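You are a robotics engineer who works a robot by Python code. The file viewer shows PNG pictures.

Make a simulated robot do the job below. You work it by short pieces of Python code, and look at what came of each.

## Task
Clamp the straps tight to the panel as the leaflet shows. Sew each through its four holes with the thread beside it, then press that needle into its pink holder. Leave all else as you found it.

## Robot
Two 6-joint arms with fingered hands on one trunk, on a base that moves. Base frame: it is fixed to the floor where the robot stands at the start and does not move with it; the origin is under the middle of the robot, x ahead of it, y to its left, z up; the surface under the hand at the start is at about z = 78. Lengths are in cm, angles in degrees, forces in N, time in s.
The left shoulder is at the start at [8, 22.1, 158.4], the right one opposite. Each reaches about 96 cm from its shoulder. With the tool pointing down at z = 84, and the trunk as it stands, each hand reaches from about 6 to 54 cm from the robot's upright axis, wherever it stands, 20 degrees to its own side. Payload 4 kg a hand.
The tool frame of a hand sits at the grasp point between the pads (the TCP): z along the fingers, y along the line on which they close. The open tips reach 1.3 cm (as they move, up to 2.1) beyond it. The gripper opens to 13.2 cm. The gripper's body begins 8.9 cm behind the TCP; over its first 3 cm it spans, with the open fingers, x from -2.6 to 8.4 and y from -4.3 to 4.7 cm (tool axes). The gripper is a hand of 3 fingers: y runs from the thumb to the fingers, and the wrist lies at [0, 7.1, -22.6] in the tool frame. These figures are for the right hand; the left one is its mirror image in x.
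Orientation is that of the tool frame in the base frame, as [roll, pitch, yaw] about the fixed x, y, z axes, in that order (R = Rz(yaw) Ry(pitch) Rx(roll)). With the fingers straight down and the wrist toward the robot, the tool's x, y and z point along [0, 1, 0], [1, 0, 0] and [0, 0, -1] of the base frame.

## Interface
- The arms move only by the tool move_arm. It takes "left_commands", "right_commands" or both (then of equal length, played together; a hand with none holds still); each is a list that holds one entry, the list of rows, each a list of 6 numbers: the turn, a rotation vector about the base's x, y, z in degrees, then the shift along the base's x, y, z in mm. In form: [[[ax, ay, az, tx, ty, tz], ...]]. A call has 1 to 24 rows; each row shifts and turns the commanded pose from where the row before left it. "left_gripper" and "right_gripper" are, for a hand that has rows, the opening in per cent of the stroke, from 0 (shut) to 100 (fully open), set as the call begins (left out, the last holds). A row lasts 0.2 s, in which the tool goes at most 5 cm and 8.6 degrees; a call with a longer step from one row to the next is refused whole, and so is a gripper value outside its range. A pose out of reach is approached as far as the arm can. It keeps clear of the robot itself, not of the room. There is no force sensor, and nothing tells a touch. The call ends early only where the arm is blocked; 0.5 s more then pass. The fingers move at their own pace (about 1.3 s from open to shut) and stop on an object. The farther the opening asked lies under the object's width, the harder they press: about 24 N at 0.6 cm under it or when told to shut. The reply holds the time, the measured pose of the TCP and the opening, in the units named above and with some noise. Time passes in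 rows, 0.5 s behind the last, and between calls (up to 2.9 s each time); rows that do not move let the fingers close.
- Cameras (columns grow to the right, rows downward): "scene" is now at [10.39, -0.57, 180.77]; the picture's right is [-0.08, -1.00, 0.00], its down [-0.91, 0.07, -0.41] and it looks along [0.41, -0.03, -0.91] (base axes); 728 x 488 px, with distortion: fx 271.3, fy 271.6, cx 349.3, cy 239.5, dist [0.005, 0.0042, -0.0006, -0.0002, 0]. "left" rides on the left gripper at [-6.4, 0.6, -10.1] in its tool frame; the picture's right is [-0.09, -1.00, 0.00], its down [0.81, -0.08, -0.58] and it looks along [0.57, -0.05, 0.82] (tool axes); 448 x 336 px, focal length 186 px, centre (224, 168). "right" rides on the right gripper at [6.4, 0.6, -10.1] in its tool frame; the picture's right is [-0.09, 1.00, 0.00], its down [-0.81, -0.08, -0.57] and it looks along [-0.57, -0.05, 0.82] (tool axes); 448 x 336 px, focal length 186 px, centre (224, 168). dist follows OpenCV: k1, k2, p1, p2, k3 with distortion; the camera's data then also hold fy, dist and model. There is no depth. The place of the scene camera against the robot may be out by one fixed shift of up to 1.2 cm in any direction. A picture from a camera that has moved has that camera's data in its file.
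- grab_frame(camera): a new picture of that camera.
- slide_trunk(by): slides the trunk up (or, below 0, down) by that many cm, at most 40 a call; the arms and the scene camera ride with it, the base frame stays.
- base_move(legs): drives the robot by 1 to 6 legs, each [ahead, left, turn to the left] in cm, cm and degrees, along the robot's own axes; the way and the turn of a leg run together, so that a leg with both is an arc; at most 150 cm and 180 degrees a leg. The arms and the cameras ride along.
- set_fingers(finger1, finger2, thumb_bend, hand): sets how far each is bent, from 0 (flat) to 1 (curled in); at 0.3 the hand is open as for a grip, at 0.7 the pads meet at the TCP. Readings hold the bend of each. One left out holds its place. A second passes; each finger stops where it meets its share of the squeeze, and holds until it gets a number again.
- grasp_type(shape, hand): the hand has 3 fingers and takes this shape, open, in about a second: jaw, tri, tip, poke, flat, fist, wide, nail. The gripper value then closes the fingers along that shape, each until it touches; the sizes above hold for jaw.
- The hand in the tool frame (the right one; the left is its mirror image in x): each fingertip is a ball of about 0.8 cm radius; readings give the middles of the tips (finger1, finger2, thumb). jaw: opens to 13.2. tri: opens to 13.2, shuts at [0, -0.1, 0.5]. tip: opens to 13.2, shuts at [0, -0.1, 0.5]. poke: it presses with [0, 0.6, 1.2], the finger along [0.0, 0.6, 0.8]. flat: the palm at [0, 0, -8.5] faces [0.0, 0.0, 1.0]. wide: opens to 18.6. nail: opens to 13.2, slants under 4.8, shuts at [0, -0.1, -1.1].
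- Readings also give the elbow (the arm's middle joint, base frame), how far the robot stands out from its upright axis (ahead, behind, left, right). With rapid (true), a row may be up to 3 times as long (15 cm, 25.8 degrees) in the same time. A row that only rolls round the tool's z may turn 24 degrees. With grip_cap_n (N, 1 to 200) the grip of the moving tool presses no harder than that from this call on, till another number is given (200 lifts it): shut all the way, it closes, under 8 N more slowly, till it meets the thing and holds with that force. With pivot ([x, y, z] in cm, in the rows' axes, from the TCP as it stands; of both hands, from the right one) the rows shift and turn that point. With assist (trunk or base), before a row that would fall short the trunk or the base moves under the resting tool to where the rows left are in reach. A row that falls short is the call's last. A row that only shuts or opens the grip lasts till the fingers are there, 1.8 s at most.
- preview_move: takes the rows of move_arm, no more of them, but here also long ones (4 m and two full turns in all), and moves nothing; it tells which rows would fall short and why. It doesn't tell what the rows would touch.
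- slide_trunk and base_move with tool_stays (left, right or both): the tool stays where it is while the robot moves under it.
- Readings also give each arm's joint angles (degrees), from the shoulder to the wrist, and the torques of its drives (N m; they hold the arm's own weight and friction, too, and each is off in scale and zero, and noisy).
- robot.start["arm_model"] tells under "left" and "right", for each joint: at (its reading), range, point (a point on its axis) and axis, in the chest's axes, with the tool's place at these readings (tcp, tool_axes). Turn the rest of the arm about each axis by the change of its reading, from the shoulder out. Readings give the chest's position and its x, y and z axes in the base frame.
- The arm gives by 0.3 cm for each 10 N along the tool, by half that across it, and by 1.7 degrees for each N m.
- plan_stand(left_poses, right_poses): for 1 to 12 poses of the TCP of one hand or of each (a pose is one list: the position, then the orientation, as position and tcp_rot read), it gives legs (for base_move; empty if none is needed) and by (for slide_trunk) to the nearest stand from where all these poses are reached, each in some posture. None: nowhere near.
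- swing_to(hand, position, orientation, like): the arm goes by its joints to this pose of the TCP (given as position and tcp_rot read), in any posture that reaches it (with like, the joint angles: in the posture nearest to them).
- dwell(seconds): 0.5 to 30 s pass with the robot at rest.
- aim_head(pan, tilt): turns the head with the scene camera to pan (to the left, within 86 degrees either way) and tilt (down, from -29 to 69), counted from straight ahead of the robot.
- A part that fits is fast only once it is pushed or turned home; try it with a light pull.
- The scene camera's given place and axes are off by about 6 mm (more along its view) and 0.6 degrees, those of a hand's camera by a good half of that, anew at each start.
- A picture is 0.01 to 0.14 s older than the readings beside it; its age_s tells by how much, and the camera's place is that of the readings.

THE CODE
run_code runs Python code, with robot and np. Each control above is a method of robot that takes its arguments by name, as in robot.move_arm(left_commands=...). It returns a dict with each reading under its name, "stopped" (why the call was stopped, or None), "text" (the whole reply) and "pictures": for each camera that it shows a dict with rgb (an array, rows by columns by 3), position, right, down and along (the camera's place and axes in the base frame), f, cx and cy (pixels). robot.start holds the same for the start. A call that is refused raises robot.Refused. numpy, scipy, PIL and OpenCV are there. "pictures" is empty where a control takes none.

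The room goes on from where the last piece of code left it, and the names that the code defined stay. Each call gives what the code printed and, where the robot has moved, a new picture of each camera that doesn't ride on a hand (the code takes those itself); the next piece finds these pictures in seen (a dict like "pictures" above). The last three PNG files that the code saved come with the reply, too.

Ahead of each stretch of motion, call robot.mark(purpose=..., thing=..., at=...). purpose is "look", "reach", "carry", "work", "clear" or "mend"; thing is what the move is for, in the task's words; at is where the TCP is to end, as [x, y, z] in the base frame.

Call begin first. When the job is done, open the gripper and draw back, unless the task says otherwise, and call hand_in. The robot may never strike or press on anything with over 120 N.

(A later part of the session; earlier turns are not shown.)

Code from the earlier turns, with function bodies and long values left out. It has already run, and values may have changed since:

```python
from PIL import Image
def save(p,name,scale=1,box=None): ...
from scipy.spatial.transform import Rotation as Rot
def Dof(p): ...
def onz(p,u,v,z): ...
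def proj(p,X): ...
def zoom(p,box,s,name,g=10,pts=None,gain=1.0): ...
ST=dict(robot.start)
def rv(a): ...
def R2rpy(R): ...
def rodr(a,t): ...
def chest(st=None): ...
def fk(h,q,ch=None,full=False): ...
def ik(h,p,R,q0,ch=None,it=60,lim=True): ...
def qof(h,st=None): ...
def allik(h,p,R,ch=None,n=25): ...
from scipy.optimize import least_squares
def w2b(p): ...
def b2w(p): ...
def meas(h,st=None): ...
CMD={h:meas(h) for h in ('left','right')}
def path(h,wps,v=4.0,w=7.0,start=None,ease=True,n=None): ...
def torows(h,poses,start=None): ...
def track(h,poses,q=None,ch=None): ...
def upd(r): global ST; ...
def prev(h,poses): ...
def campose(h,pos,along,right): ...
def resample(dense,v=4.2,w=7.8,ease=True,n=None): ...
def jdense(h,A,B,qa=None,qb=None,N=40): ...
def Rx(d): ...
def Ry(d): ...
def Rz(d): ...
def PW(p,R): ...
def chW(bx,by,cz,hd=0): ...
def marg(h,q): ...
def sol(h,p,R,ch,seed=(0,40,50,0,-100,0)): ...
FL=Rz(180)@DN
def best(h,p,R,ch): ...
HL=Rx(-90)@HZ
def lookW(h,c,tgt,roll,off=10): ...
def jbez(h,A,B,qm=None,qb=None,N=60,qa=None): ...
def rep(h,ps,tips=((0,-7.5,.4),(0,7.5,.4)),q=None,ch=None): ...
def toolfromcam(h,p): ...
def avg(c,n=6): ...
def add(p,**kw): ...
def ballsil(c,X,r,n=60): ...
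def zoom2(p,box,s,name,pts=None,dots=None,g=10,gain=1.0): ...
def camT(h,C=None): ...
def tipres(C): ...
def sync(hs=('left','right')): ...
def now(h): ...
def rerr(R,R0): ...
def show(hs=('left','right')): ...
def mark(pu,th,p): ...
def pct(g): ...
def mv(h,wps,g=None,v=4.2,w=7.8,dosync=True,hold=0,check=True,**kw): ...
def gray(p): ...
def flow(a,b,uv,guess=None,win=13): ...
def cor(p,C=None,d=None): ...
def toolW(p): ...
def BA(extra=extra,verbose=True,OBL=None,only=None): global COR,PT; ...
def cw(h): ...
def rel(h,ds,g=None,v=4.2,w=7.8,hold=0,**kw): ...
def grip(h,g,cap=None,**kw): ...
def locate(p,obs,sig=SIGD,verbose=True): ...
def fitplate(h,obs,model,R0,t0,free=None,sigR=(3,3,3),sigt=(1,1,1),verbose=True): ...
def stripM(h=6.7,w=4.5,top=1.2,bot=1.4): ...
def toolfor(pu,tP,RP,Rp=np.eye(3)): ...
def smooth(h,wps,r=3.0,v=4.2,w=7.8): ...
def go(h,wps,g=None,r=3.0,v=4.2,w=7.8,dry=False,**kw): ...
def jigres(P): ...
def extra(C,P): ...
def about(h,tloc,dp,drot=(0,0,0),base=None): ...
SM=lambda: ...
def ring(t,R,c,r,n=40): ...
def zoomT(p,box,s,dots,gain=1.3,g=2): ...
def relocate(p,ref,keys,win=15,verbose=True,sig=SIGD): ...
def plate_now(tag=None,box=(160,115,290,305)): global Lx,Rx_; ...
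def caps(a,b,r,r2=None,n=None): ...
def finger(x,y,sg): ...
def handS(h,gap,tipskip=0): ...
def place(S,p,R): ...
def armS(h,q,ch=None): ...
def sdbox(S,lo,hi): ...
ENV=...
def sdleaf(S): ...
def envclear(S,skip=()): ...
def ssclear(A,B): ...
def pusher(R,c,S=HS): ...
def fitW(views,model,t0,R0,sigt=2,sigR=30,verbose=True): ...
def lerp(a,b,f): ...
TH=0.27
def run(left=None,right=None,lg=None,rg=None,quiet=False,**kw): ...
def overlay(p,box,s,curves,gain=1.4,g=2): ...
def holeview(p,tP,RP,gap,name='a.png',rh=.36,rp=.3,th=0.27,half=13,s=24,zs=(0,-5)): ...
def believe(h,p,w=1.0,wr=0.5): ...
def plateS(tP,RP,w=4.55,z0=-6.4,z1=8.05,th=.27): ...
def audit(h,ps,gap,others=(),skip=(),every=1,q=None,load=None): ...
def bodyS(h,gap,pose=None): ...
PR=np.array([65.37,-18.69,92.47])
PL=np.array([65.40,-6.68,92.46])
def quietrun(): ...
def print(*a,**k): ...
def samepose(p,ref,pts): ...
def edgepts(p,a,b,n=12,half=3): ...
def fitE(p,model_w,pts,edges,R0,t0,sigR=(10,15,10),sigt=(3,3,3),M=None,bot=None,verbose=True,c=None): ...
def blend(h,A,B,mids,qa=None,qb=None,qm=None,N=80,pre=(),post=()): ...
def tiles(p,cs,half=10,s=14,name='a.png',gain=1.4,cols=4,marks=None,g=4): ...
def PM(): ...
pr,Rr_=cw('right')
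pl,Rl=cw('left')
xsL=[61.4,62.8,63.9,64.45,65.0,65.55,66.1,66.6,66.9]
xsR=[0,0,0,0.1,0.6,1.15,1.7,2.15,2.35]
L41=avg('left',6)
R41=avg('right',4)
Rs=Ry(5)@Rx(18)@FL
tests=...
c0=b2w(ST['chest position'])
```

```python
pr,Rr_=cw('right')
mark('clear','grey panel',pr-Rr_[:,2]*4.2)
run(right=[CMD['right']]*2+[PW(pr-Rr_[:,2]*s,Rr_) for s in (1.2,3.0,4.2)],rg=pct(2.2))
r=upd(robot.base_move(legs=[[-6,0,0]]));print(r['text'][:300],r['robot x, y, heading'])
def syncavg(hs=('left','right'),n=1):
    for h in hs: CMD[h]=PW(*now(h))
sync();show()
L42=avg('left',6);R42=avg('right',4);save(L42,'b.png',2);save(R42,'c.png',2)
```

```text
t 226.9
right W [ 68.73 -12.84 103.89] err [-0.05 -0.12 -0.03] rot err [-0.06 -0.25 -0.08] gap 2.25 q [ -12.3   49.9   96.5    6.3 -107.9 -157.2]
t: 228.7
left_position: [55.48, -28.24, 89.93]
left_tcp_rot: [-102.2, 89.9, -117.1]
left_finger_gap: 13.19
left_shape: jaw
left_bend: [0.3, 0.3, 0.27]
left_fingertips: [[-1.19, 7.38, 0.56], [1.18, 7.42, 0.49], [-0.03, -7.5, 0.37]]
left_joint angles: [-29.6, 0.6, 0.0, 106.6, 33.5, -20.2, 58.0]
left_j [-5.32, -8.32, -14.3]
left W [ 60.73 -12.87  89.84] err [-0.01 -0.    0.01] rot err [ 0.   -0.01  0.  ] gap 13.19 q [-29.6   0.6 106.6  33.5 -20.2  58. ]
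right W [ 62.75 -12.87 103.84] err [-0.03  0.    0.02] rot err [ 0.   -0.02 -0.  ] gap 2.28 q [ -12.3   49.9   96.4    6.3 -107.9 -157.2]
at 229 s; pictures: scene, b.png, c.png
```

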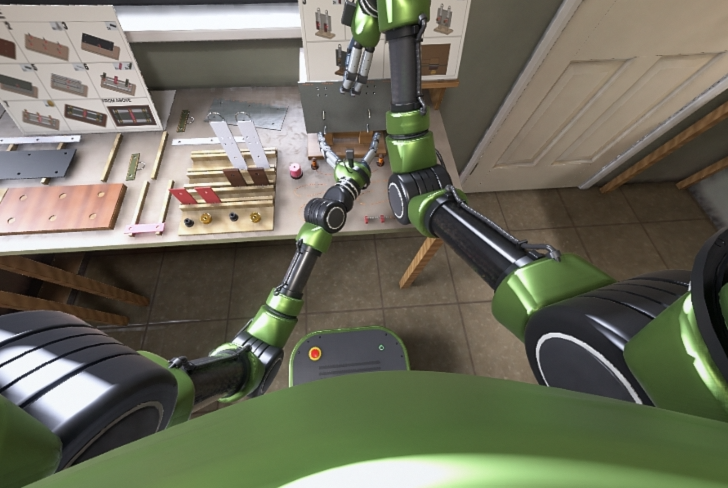

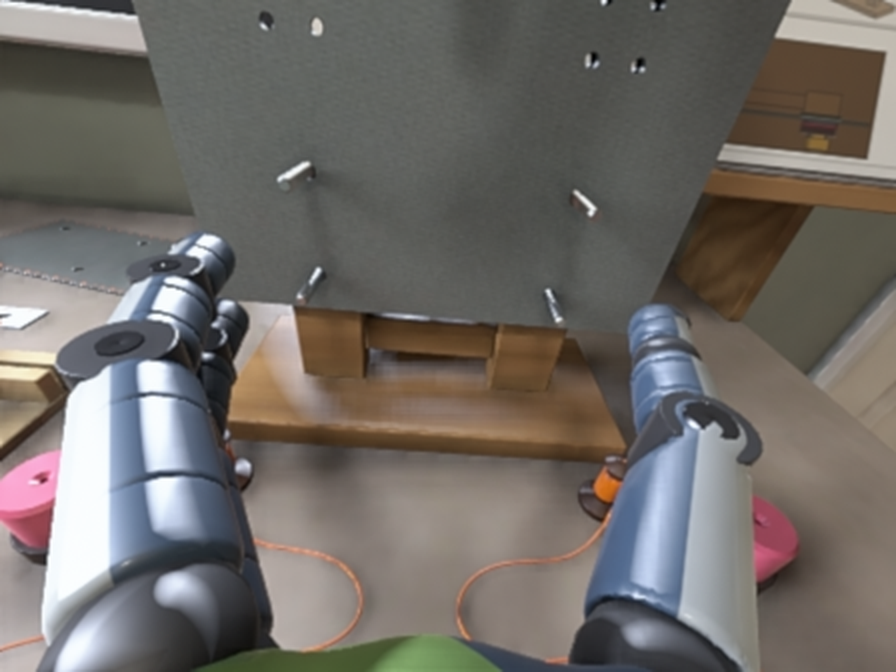

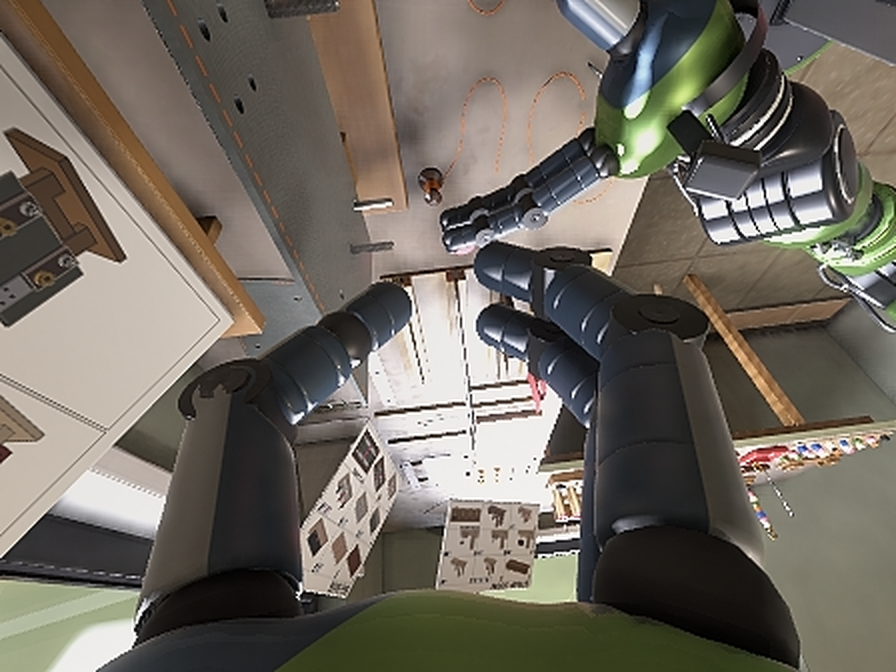

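```python
c=cor(L42);pts=[PL,PR,PL+[0,0,-5],PR+[0,0,-5]]
marks=[(proj(c,ring(x,np.eye(3),(0,0,0),.3)),(0,255,255)) for x in pts]+[(proj(c,ring(x+[2.78,0,0],np.eye(3),(0,0,0),.36)),(255,0,0)) for x in pts]
tiles(L42,[proj(c,x+[1.3,0,0]) for x in pts],half=14,s=11,marks=marks)
Rs=Ry(4)@Rx(18)@FL
G2=np.array([61.0,11.93,96.0])+[0,-0.14,0]
B=(G2-Rs[:,2]*6.8,Rs)
psR=smooth('right',[((61.8,0,104.5),Rs),B],r=5)
psL=smooth('left',[((60.5,-18.7,87.2),HL)],v=1.5)
print(len(psR),len(psL))
audit('right',psR,2.2,others=[bodyS('left',13)])
audit('left',psL,13,others=[bodyS('right',2.2)],every=2)
```

```text
7 6
[ 62.6 -11.  103.9] [ -14.   50.   95.    5. -106. -156.]  env 3.3 panelJ [9.8] 
[ 62.3  -7.2 104.1] [ -18.   51.   93.    2. -105. -153.]  env 3.6 panelJ [8.3] 
[ 62.1  -3.4 104.3] [ -22.   52.   90.   -0. -104. -151.]  env 3.9 panelJ [7.0] 
[ 61.8   0.4 104.2] [ -25.   54.   87.   -3. -102. -148.]  env 4.1 panelJ [5.9] 
[ 61.7   4.1 103.6] [ -29.   55.   83.   -5.  -99. -146.]  env 4.9 straps [5.3] 
[ 61.5   7.8 102.8] [ -32.   56.   78.   -7.  -96. -143.]  env 2.1 straps [5.1] 
[ 61.5   9.7 102.5] [ -33.   57.   76.   -8.  -94. -142.]  env 1.3 straps [5.1] 
[ 60.7 -13.4  89.6] [-30.   1. 105.  33. -19.  59.]  env 3.5 pinLl [10.1] 
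[ 60.6 -15.8  88.5] [-33.   3. 102.  28. -16.  63.]  env 3.8 pinLl [8.9] 
[ 60.5 -18.1  87.5] [-36.   4.  98.  22. -13.  69.]  env 3.5 table [7.6] 
[ 60.5 -18.7  87.2] [-37.   5.  97.  20. -12.  71.]  env 3.2 table [7.3]
at 229 s; pictures: a.png
```

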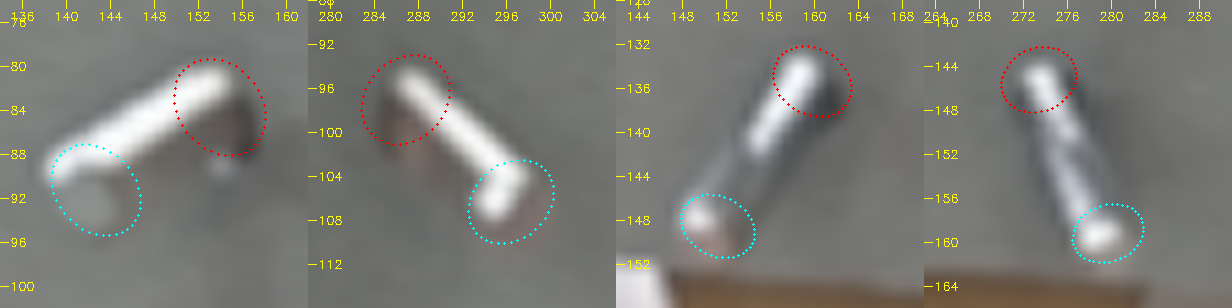

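```python
mark('reach','first white strap',G2)
run(right=psR,left=psL)
L43=avg('left',8);R43=avg('right',6);save(L43,'b.png',2);save(R43,'c.png',2)
zoom2(R43,(160,0,290,200),5,'a.png',pts=[PT['w2TL'],PT['w2TR'],PT['w1TL'],PT['w1TR']]);
```

```text
t 230.9
left W [ 60.54 -18.7   87.28] err [0.04 0.   0.08] rot err [0.06 0.08 0.13] gap 13.19 q [-36.9   4.4  97.7  17.5 -12.5  72.7]
right W [ 61.37   9.67 102.5 ] err [-0.08 -0.01  0.05] rot err [ 0.02 -0.08  0.22] gap 2.28 q [ -33.7   57.    76.7   -8.2  -94.7 -142.1]
at 231 s; pictures: scene, b.png, c.png, a.png
```

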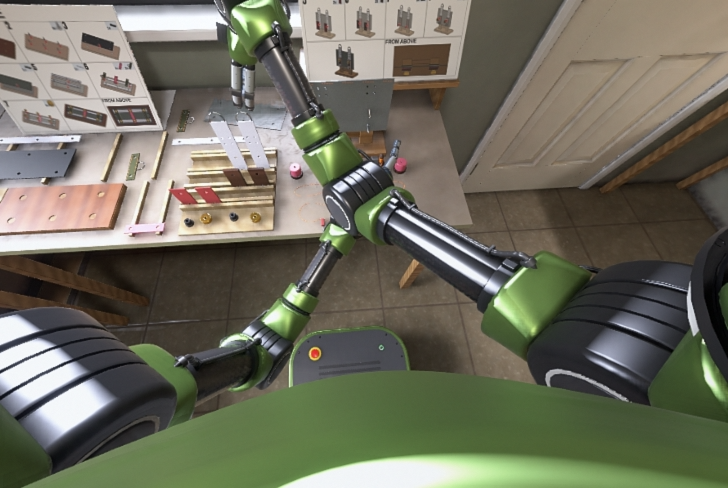

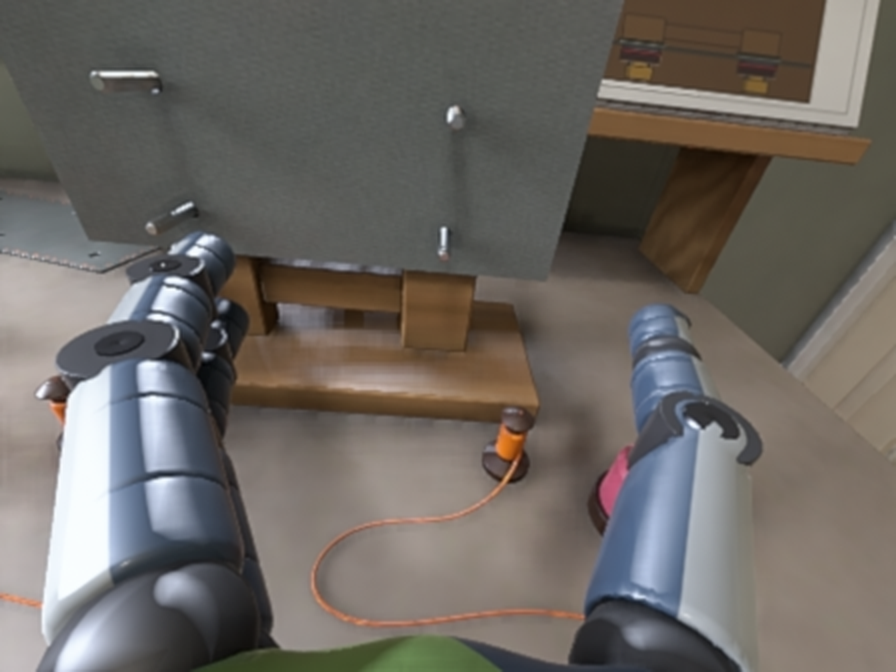

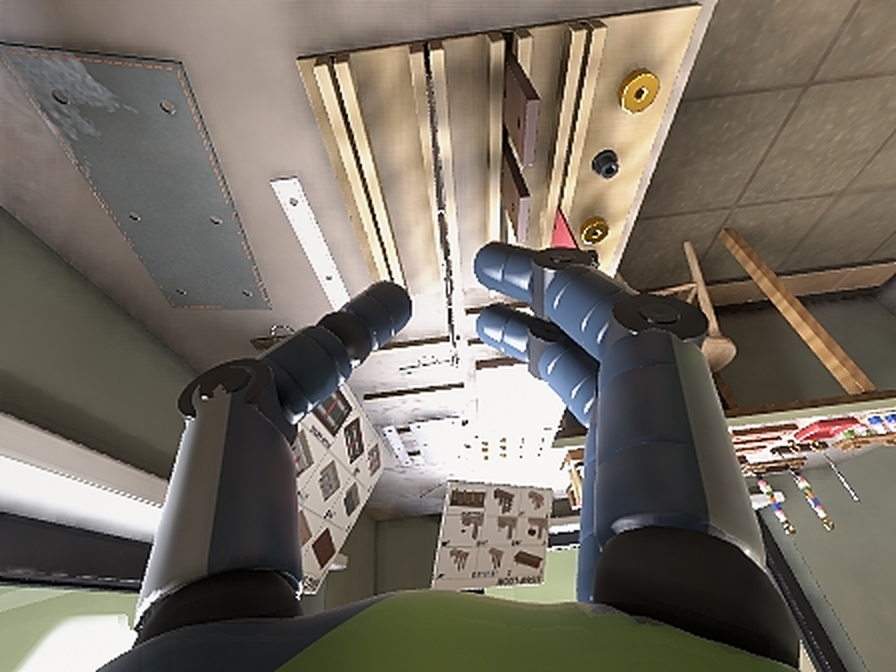

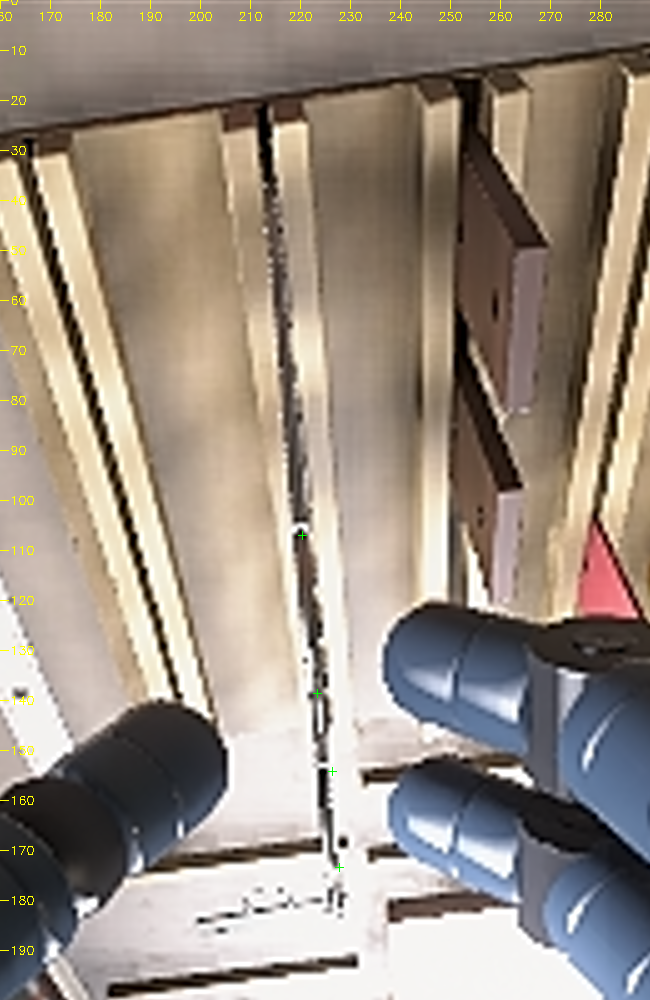

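```python
G2=np.array([61.05,11.85,96.0])
mv('right',[(G2,Rs)],v=2.2,dosync=False)
r=grip('right',0,cap=12)
R44=avg('right',4);save(R44,'c.png',2)
```

```text
t 235.4
right W [61.04 12.01 96.21] err [-0.01  0.16  0.21] rot err [ 0.08 -0.05  0.18] gap 2.28 q [ -35.6   52.3   74.    -9.3  -87.6 -139.5]
t 237.3 gap 0.14 [[1.27, 0.64, 0.53], [-1.23, 0.65, 0.5], [0.06, -0.9, 0.28]] [0.71, 0.71, 0.69]
at 237 s; pictures: scene, c.png
```

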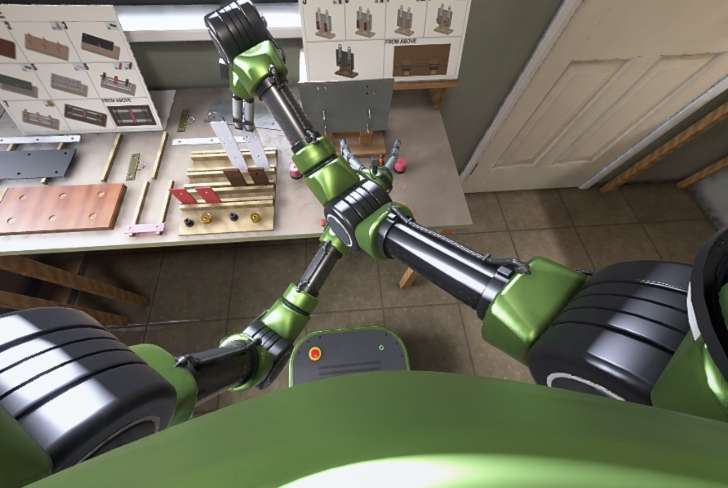

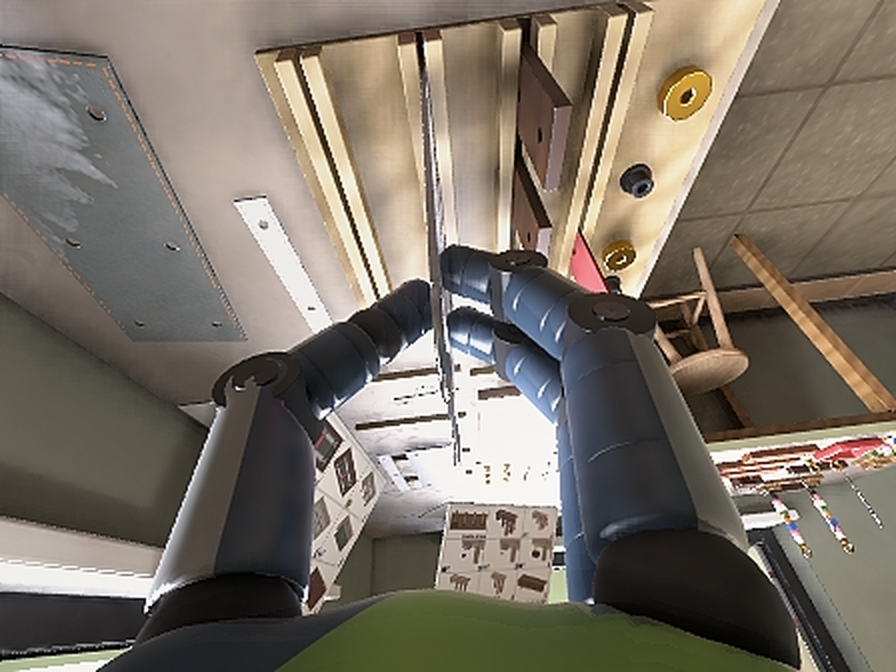

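```python
pr,Rr_=cw('right')
mark('carry','first white strap',(68.0,-18.7,103.2))
go('right',[(pr+[0.05,0,4.2],Rr_),(pr+[0.8,-2.5,7.2],Rr_),((63.4,0.5,103.2),Rr_)],r=2,v=2.2)
R45=avg('right',4);save(R45,'c.png',2);L45=avg('left',4);save(L45,'b.png',2)
```

```text
t 239.7
right W [ 63.27   0.53 103.17] err [-0.13  0.03 -0.03] rot err [ 0.1  -0.17  0.19] gap 0.12 q [ -25.1   54.    85.1   -2.7  -99.5 -148.5]
at 240 s; pictures: scene, c.png, b.png
```

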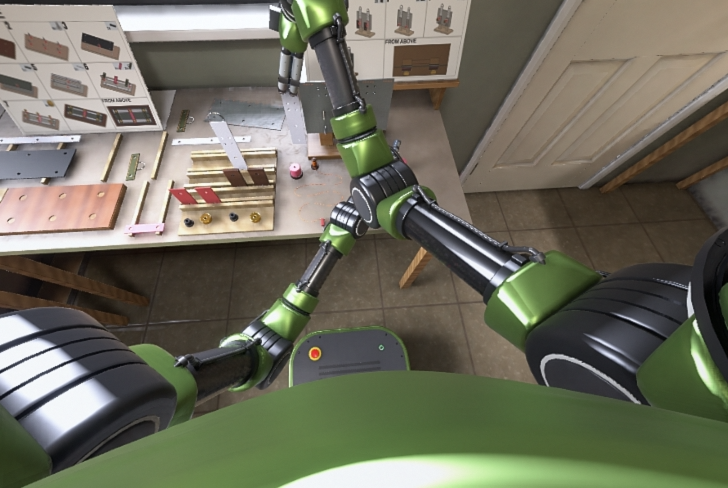

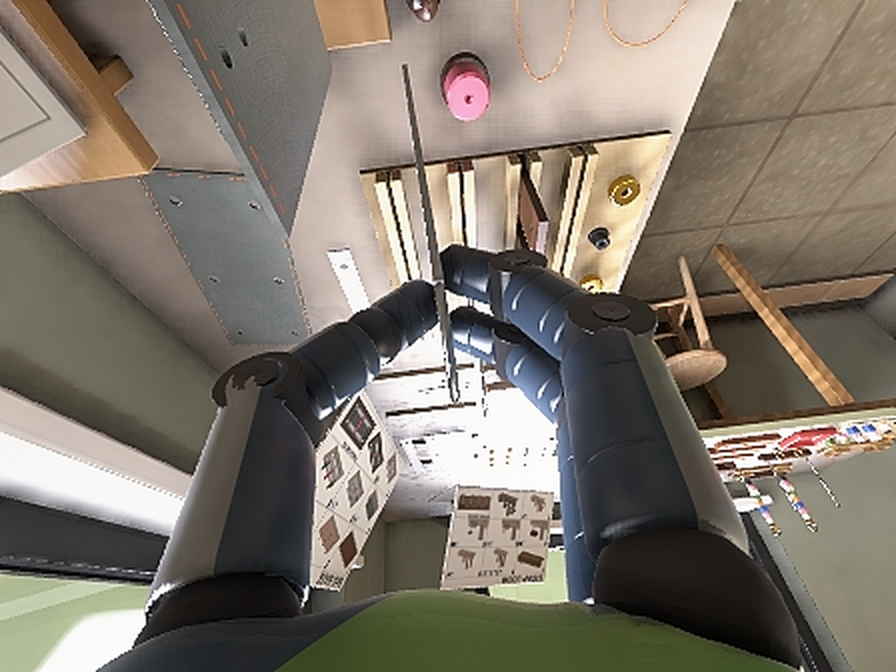

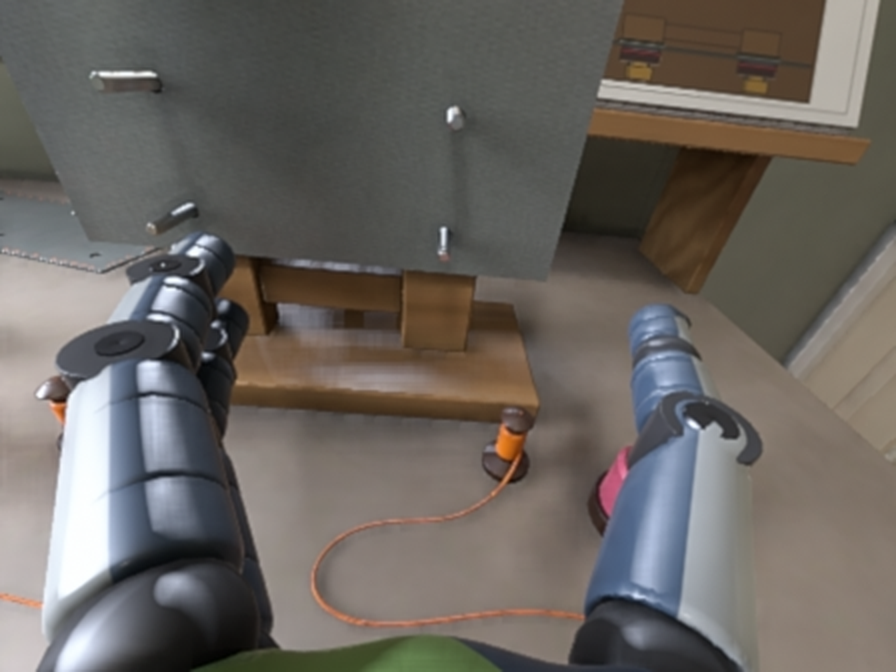

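```python
xb=onz(cor(R45),202.5,33,85.8);print(xb)
assert 62.6<xb[0]<64.6
mv('right',[((63.4,-18.75,103.15),Rr_)],v=3,dosync=False)
R46=avg('right',4);save(R46,'c.png',2);L46=avg('left',8);zoom(L46,(170,0,290,170),6,'b.png',gain=0.7);
```

```text
[63.88 -1.06 85.8 ]
t 245.2
right W [ 63.3  -18.81 103.14] err [-0.1  -0.06 -0.01] rot err [ 0.07 -0.13  0.09] gap 0.12 q [  -5.8   48.1   98.7   10.2 -107.9 -159.9]
at 246 s; pictures: scene, c.png, b.png
```

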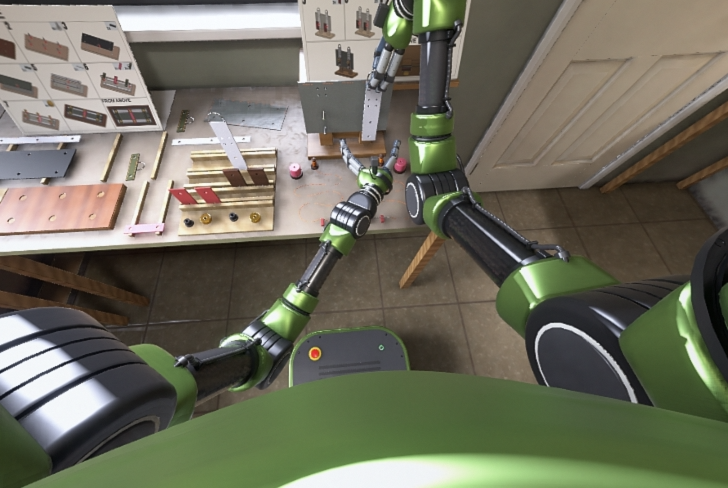

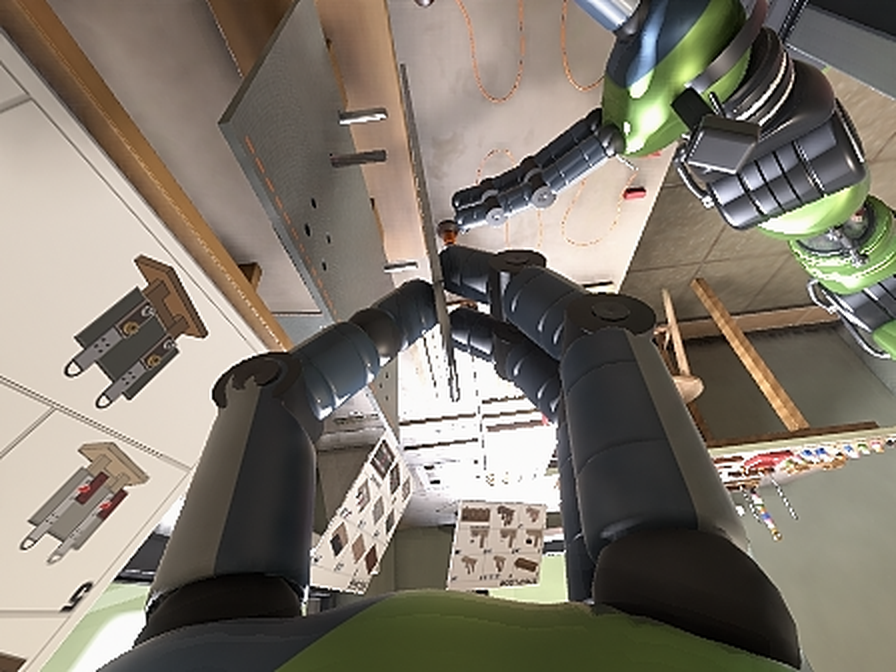

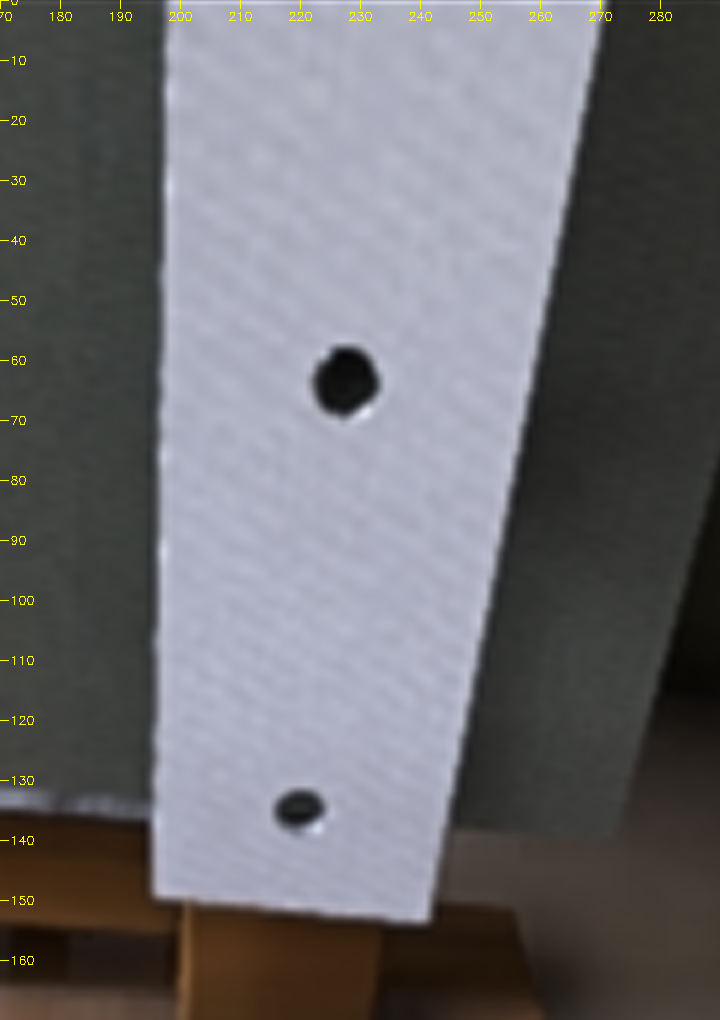

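```python
c=cor(L43);pts=[PL,PR,PL+[0,0,-5],PR+[0,0,-5]]
marks=[(proj(c,ring(x,np.eye(3),(0,0,0),.3)),(0,255,255)) for x in pts]+[(proj(c,ring(x+[2.78,0,0],np.eye(3),(0,0,0),.36)),(255,0,0)) for x in pts]
cs=[proj(c,x+[0.5,0,0]) for x in pts]
Image.fromarray(np.vstack([tiles(L43,cs,half=12,s=13,marks=marks,name=None),tiles(L43,cs,half=12,s=13,name=None),tiles(L46,[(227.5,63.5),(220,135),(196,149),(241,153)],half=12,s=13,name=None,gain=0.8)])).save('a.png')
print([proj(c,x).round(1) for x in pts])
zoom2(R46,(160,20,240,140),7,'c.png',pts=pts);
```

```text
[array([48.5, 41.2]), array([226.6,  60.5]), array([ 75.6, 114.2]), array([220.6, 127.2])]
at 246 s; pictures: a.png, c.png
```

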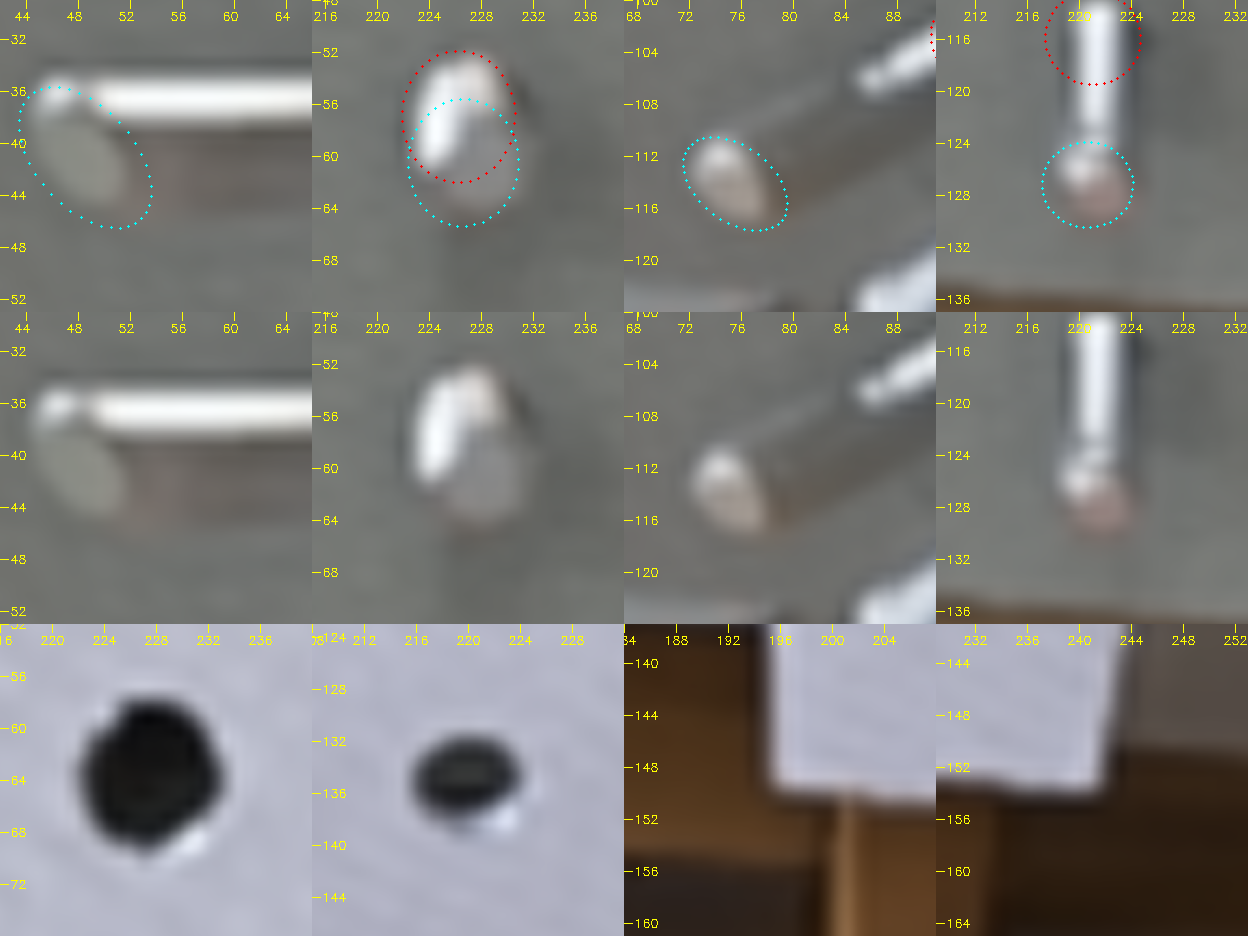

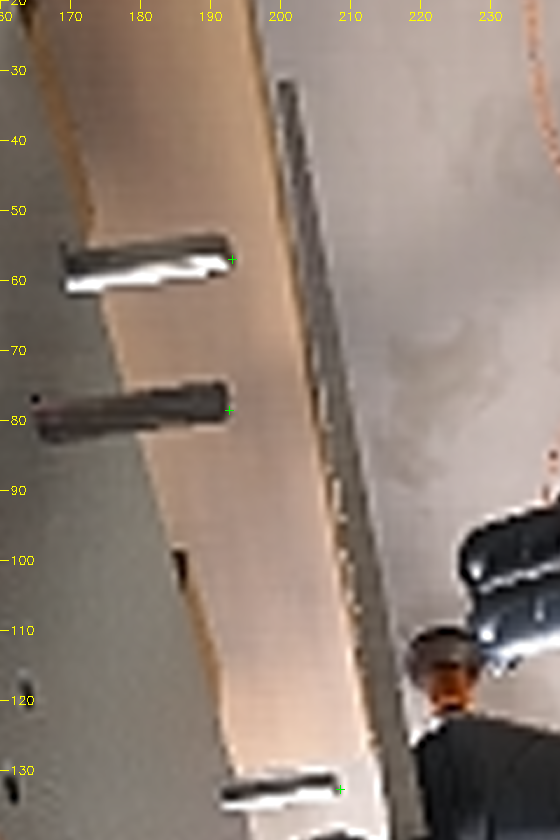

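```python
locate(L43,{'RuT':(227.7,60.0),'RlT':(221.5,127.7),'LuT':(48.3,40.9),'LlT':(75.3,114.3)})
samepose(L46,L43,[(48,40),(75,114),(268,203),(257,212),(130,165),(302,90)])
locate(R46,{'RuT':(192.6,77.3),'RlT':(192.7,56.3),'LlT':(208.3,131.8)})
def band(q,a,b,half=3.5,n=8):
    e1=edgepts(q,a[0],b[0],n,half);e2=edgepts(q,a[1],b[1],n,half);return e1,e2
def fit2(pl,ob,edges,pr,eb,ef,t0,w=3.9,th=0.27,bot=-6.6,verbose=True):
    cl=cor(pl);cr=cor(pr)
    def line(c,a,b,e,s):
        A,B=proj(c,np.array([a,b]));d=(B-A)/np.linalg.norm(B-A);return ((e-A)@[-d[1],d[0]])/(s*np.sqrt(len(e)/2))
    def f(x):
        R=rv(np.radians(x[3:6]));t=t0+x[:3];T=lambda *v:t+R@np.array(v,float);ww=w/2+x[6];r=[]
        for k,z in (('u',0),('l',-5)): r+=list((proj(cl,T(0,0,z))-ob[k])/.3)
        for k,e in edges.items():
            a,b={'L':(T(0,ww,-5),T(0,ww,3)),'R':(T(0,-ww,-5),T(0,-ww,3)),'B':(T(0,ww,bot+x[7]),T(0,-ww,bot+x[7]))}[k]
            r+=list(line(cl,a,b,e,.2))
        r+=list(line(cr,T(th/2,-ww,-6),T(th/2,-ww,10),(eb+ef)/2,.4))
        return np.r_[r,x[:3]/2,x[3:6]/10,x[6]/.1,x[7]/.3]
    s=least_squares(f,np.zeros(8));R=rv(np.radians(s.x[3:6]));t=t0+s.x[:3]
    if verbose: print('u',t,'l',t+R@[0,0,-5],'twist,pitch,roll',Rot.from_matrix(R).as_euler('zyx',degrees=True),'w',w+2*s.x[6],'bot',bot+s.x[7],'sd',np.sqrt(np.diag(np.linalg.inv(s.jac.T@s.jac))),'res',s.fun[:4].round(1),np.sqrt(np.mean(s.fun[4:-8]**2)).round(2))
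    return t,R
E={'L':edgepts(L46,(197.6,8),(195.4,145)),'R':edgepts(L46,(269,8),(242.3,147)),'B':edgepts(L46,(202,150),(237,153.2))}
eb,ef=band(R46,((200.2,36),(202.8,36)),((211.8,118),(217,118)),half=1.6)
ts,Rst=fit2(L46,{'u':(227.5,63.7),'l':(219.9,135.1)},E,R46,eb,ef,np.array([63.5,-18.7,92.4]))
```

```text
locate [ 0.08  0.06 -0.03 -0.01  0.02 -0.01] res px [-0.1  0.4 -0.3 -0.5  0.1 -0.1  0.1  0.1]
shift [-0.5   0.09] spread [0.53 1.13]
locate [-0.01  0.06  0.05  0.1   0.01  0.03] res px [-0.1  0.2  0.1 -0.1  0.1  0.3]
u [ 63.71 -18.7   92.44] l [ 63.91 -18.65  87.44] twist,pitch,roll [-0.85 -2.31  0.61] w 3.8649166467003964 bot -6.573514282180511 sd [0.04 0.01 0.02 0.13 0.24 1.18 0.01 0.03] res [ 0.1  0.1  0.5 -0.1] 0.28
at 246 s; pictures: none, as the robot has not moved
```

```python
pr,Rr_=cw('right')
tPs=Rr_.T@(ts-pr);RPs=Rr_.T@Rst
tg=toolfor(PR+[-0.3-TH,0,0],tPs,RPs,Ry(-0.2))
print(tg[0],ik('right',*PW(*tg),qof('right'))[0])
mv('right',[tg],v=0.5,w=1,dosync=False)
L47=avg('left',10);R47=avg('right',4)
samepose(L47,L43,[(48,40),(75,114),(268,203),(257,212),(130,165),(302,90)])
def pinmarks(p,P0,gap,th=TH):
    c=cor(p);I=np.eye(3);m=[];cs=[]
    for z in (0,-5):
        m+=[(proj(c,ring(P0,I,(0,0,z),.3)),(0,255,255)),(proj(c,ring(P0,I,(-gap-th,0,z),.36)),(255,0,0))];cs.append(proj(c,P0+[-gap,0,z]))
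    return cs,m
cs,m=pinmarks(L47,PR,0.3)
Image.fromarray(np.vstack([tiles(L47,cs,half=10,s=26,marks=m,name=None,cols=2,gain=1.6),tiles(L47,cs,half=10,s=26,name=None,cols=2,gain=2.2)])).save('a.png')
zoom(R47,(160,20,240,140),7,'c.png');
```

```text
[ 64.88 -18.63 103.19] [  -5.64   51.3    90.92   10.29 -105.87 -161.06]
t 249.8
right W [ 64.77 -18.67 103.3 ] err [-0.11 -0.05  0.12] rot err [-0.06 -0.18  0.16] gap 0.11 q [  -6.    50.9   93.    10.  -107.2 -160.9]
shift [-0.49  0.11] spread [0.42 0.78]
at 250 s; pictures: scene, a.png, c.png
```

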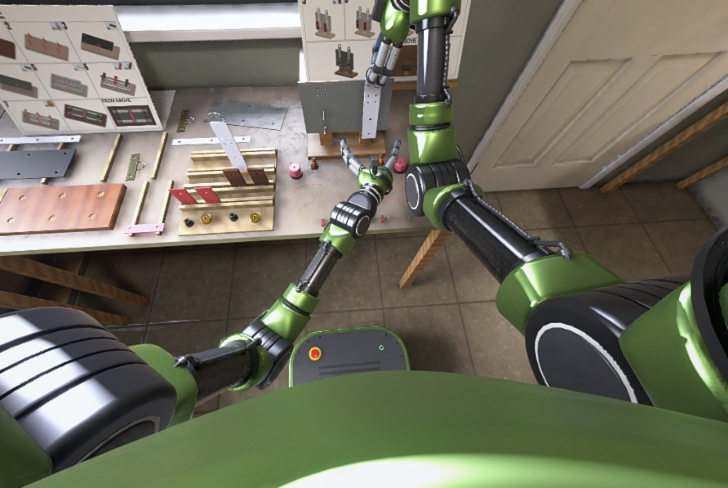

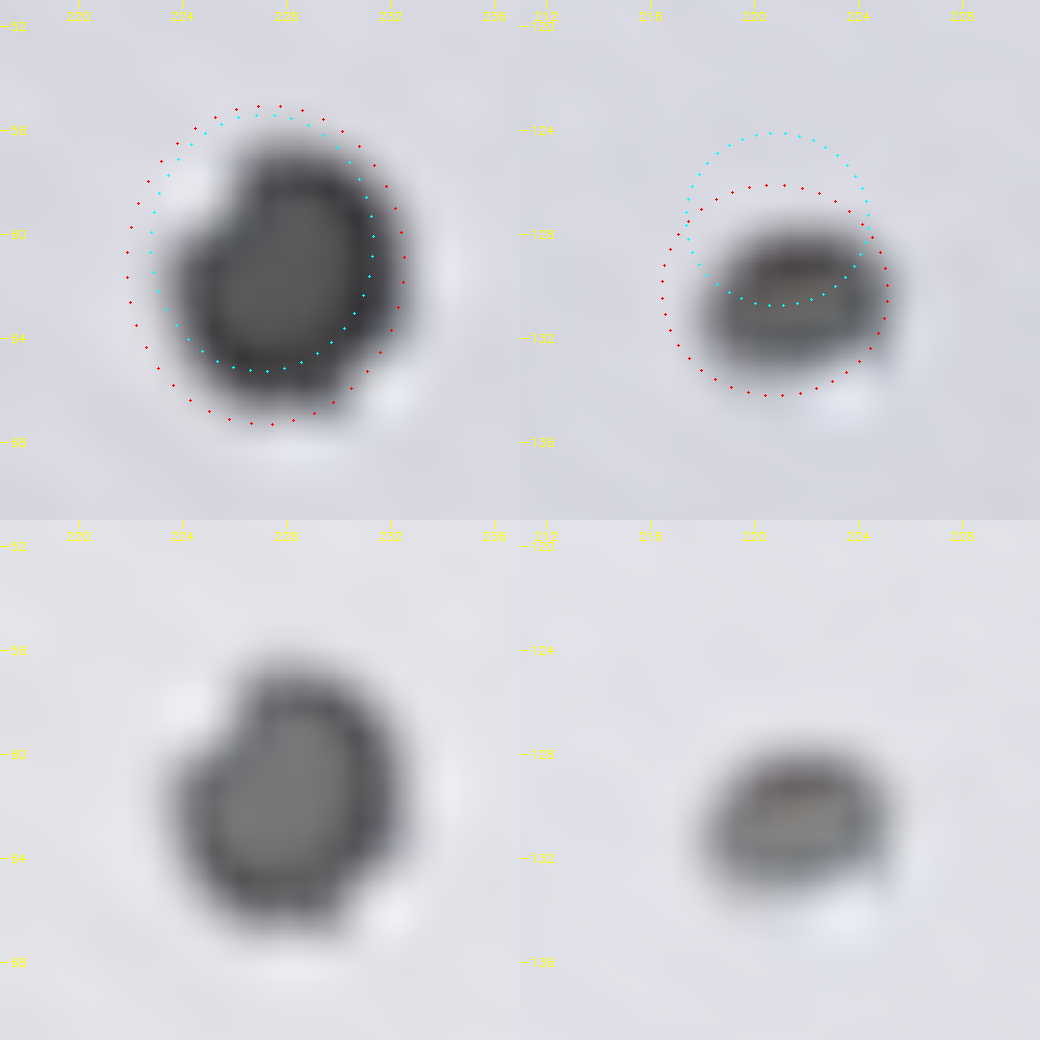

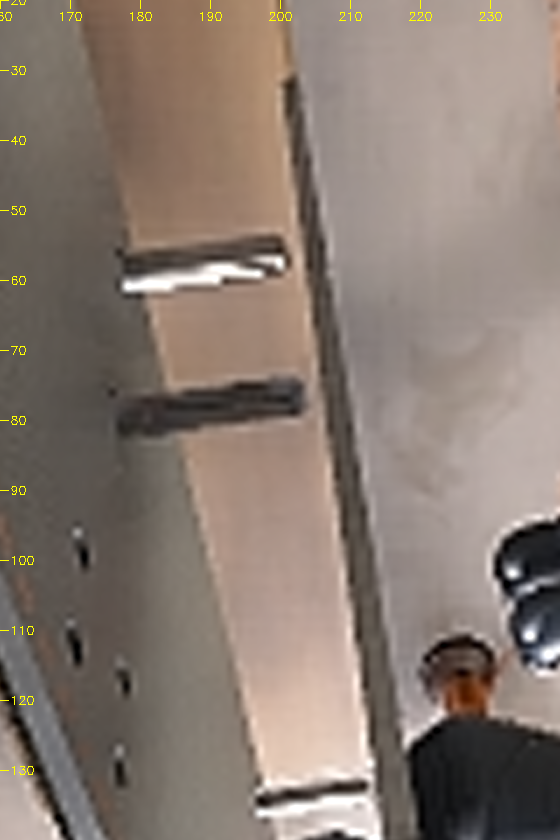

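```python
pr,Rr_=cw('right')
run(right=[PW(pr+d,Rr_) for d in ([0.1,0.035,0.055],[0.35,0.035,0.055],[0.7,0.035,0.055],[1.1,0.035,0.055])])
L48=avg('left',6);R48=avg('right',4)
zoom(L48,(170,0,290,170),4,'b.png',gain=0.8);zoom(R48,(160,20,240,140),6,'c.png');
```

```text
t 254.1
right W [ 65.92 -18.61 103.42] err [-0.07 -0.02  0.18] rot err [-0.04 -0.01  0.06] gap 0.07 q [  -5.9   52.2   90.1   10.  -105.7 -161.2]
at 254 s; pictures: scene, b.png, c.png
```

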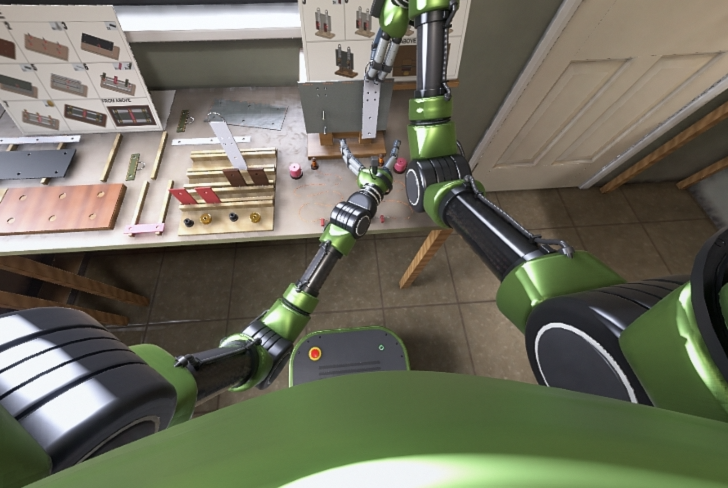

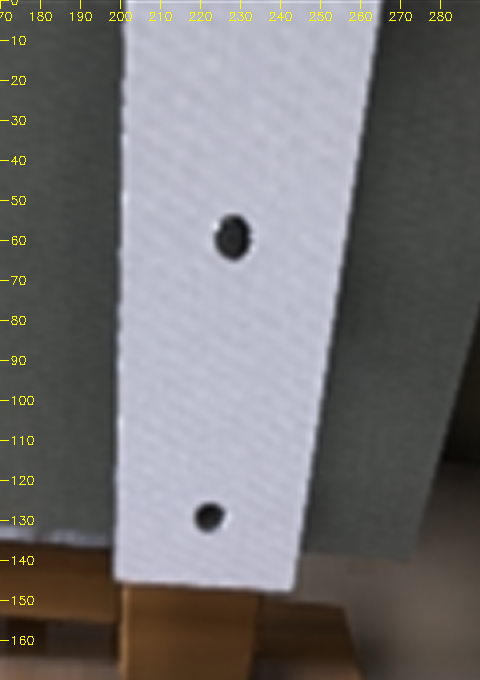

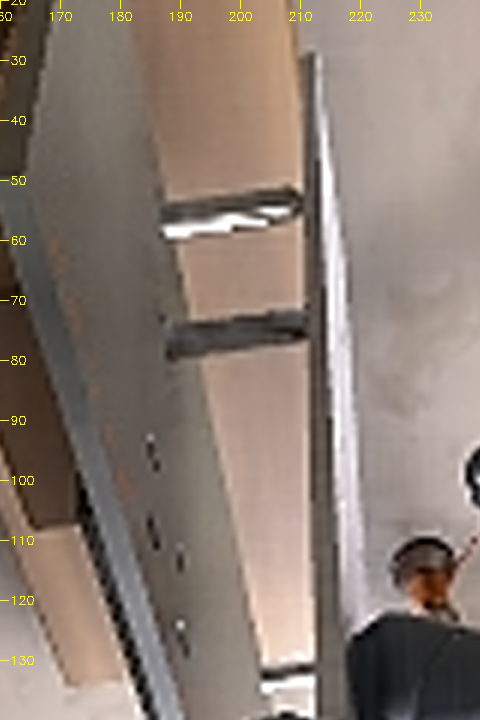

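```python
L48=avg('left',12)
samepose(L48,L43,[(48,40),(75,114),(268,203),(257,212),(130,165),(302,90)])
cs,m=pinmarks(L48,PR,0.0)
def stretch(p,c,half,s,lo,hi):
    q=dict(p);q['rgb']=np.clip((np.asarray(p['rgb'],float)-lo)/(hi-lo),0,1)*255
    return tiles(q,c,half=half,s=s,name=None,cols=len(c),gain=1)
Image.fromarray(np.vstack([tiles(L48,cs,half=10,s=26,marks=m,name=None,cols=2,gain=1.0),stretch(L48,cs,10,26,30,120)])).save('a.png')
zoom(R48,(195,45,225,90),20,'c.png',g=2,gain=1.4);
```

```text
shift [-0.46 -0.19] spread [0.43 0.36]
at 257 s; pictures: a.png, c.png
```

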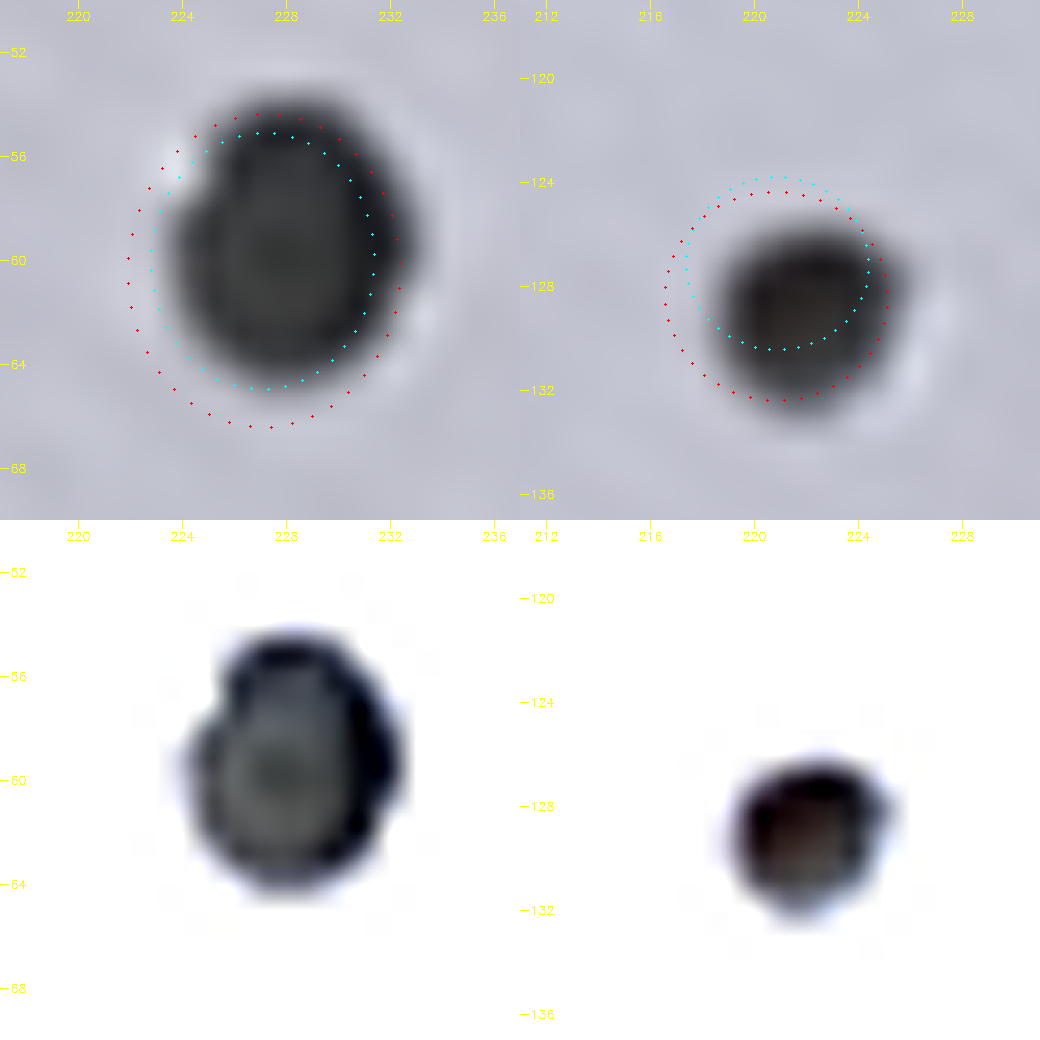

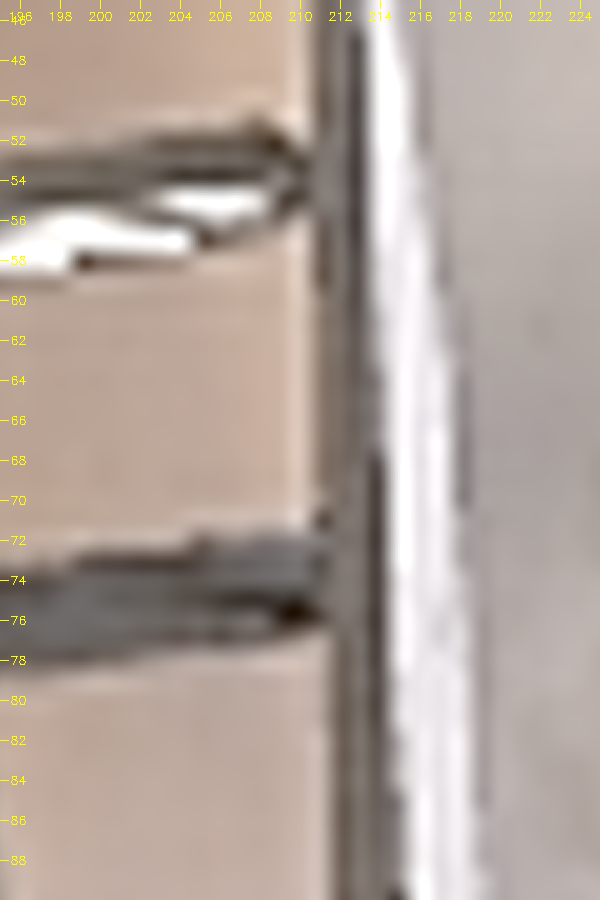

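```python
pr,Rr_=cw('right')
mark('mend','first white strap',pr+[0,0.04,-0.11])
run(right=[PW(pr+d,Rr_) for d in ([0,0.02,-0.06],[0,0.04,-0.11])])
L49=avg('left',10);R49=avg('right',4)
samepose(L49,L43,[(48,40),(75,114),(268,203),(257,212),(130,165),(302,90)])
Image.fromarray(np.vstack([tiles(L49,cs,half=10,s=20,marks=m,name=None,cols=2,gain=1.0),stretch(L49,cs,10,20,30,160)])).save('a.png')
zoom(R49,(160,20,240,140),6,'c.png');
```

```text
t 257.9
right W [ 66.02 -18.6  103.21] err [ 0.04 -0.05  0.08] rot err [-0.11 -0.17  0.03] gap 0.07 q [  -5.8   52.1   90.2   10.  -105.6 -161.2]
shift [-0.52  0.07] spread [0.46 0.71]
at 258 s; pictures: scene, a.png, c.png
```

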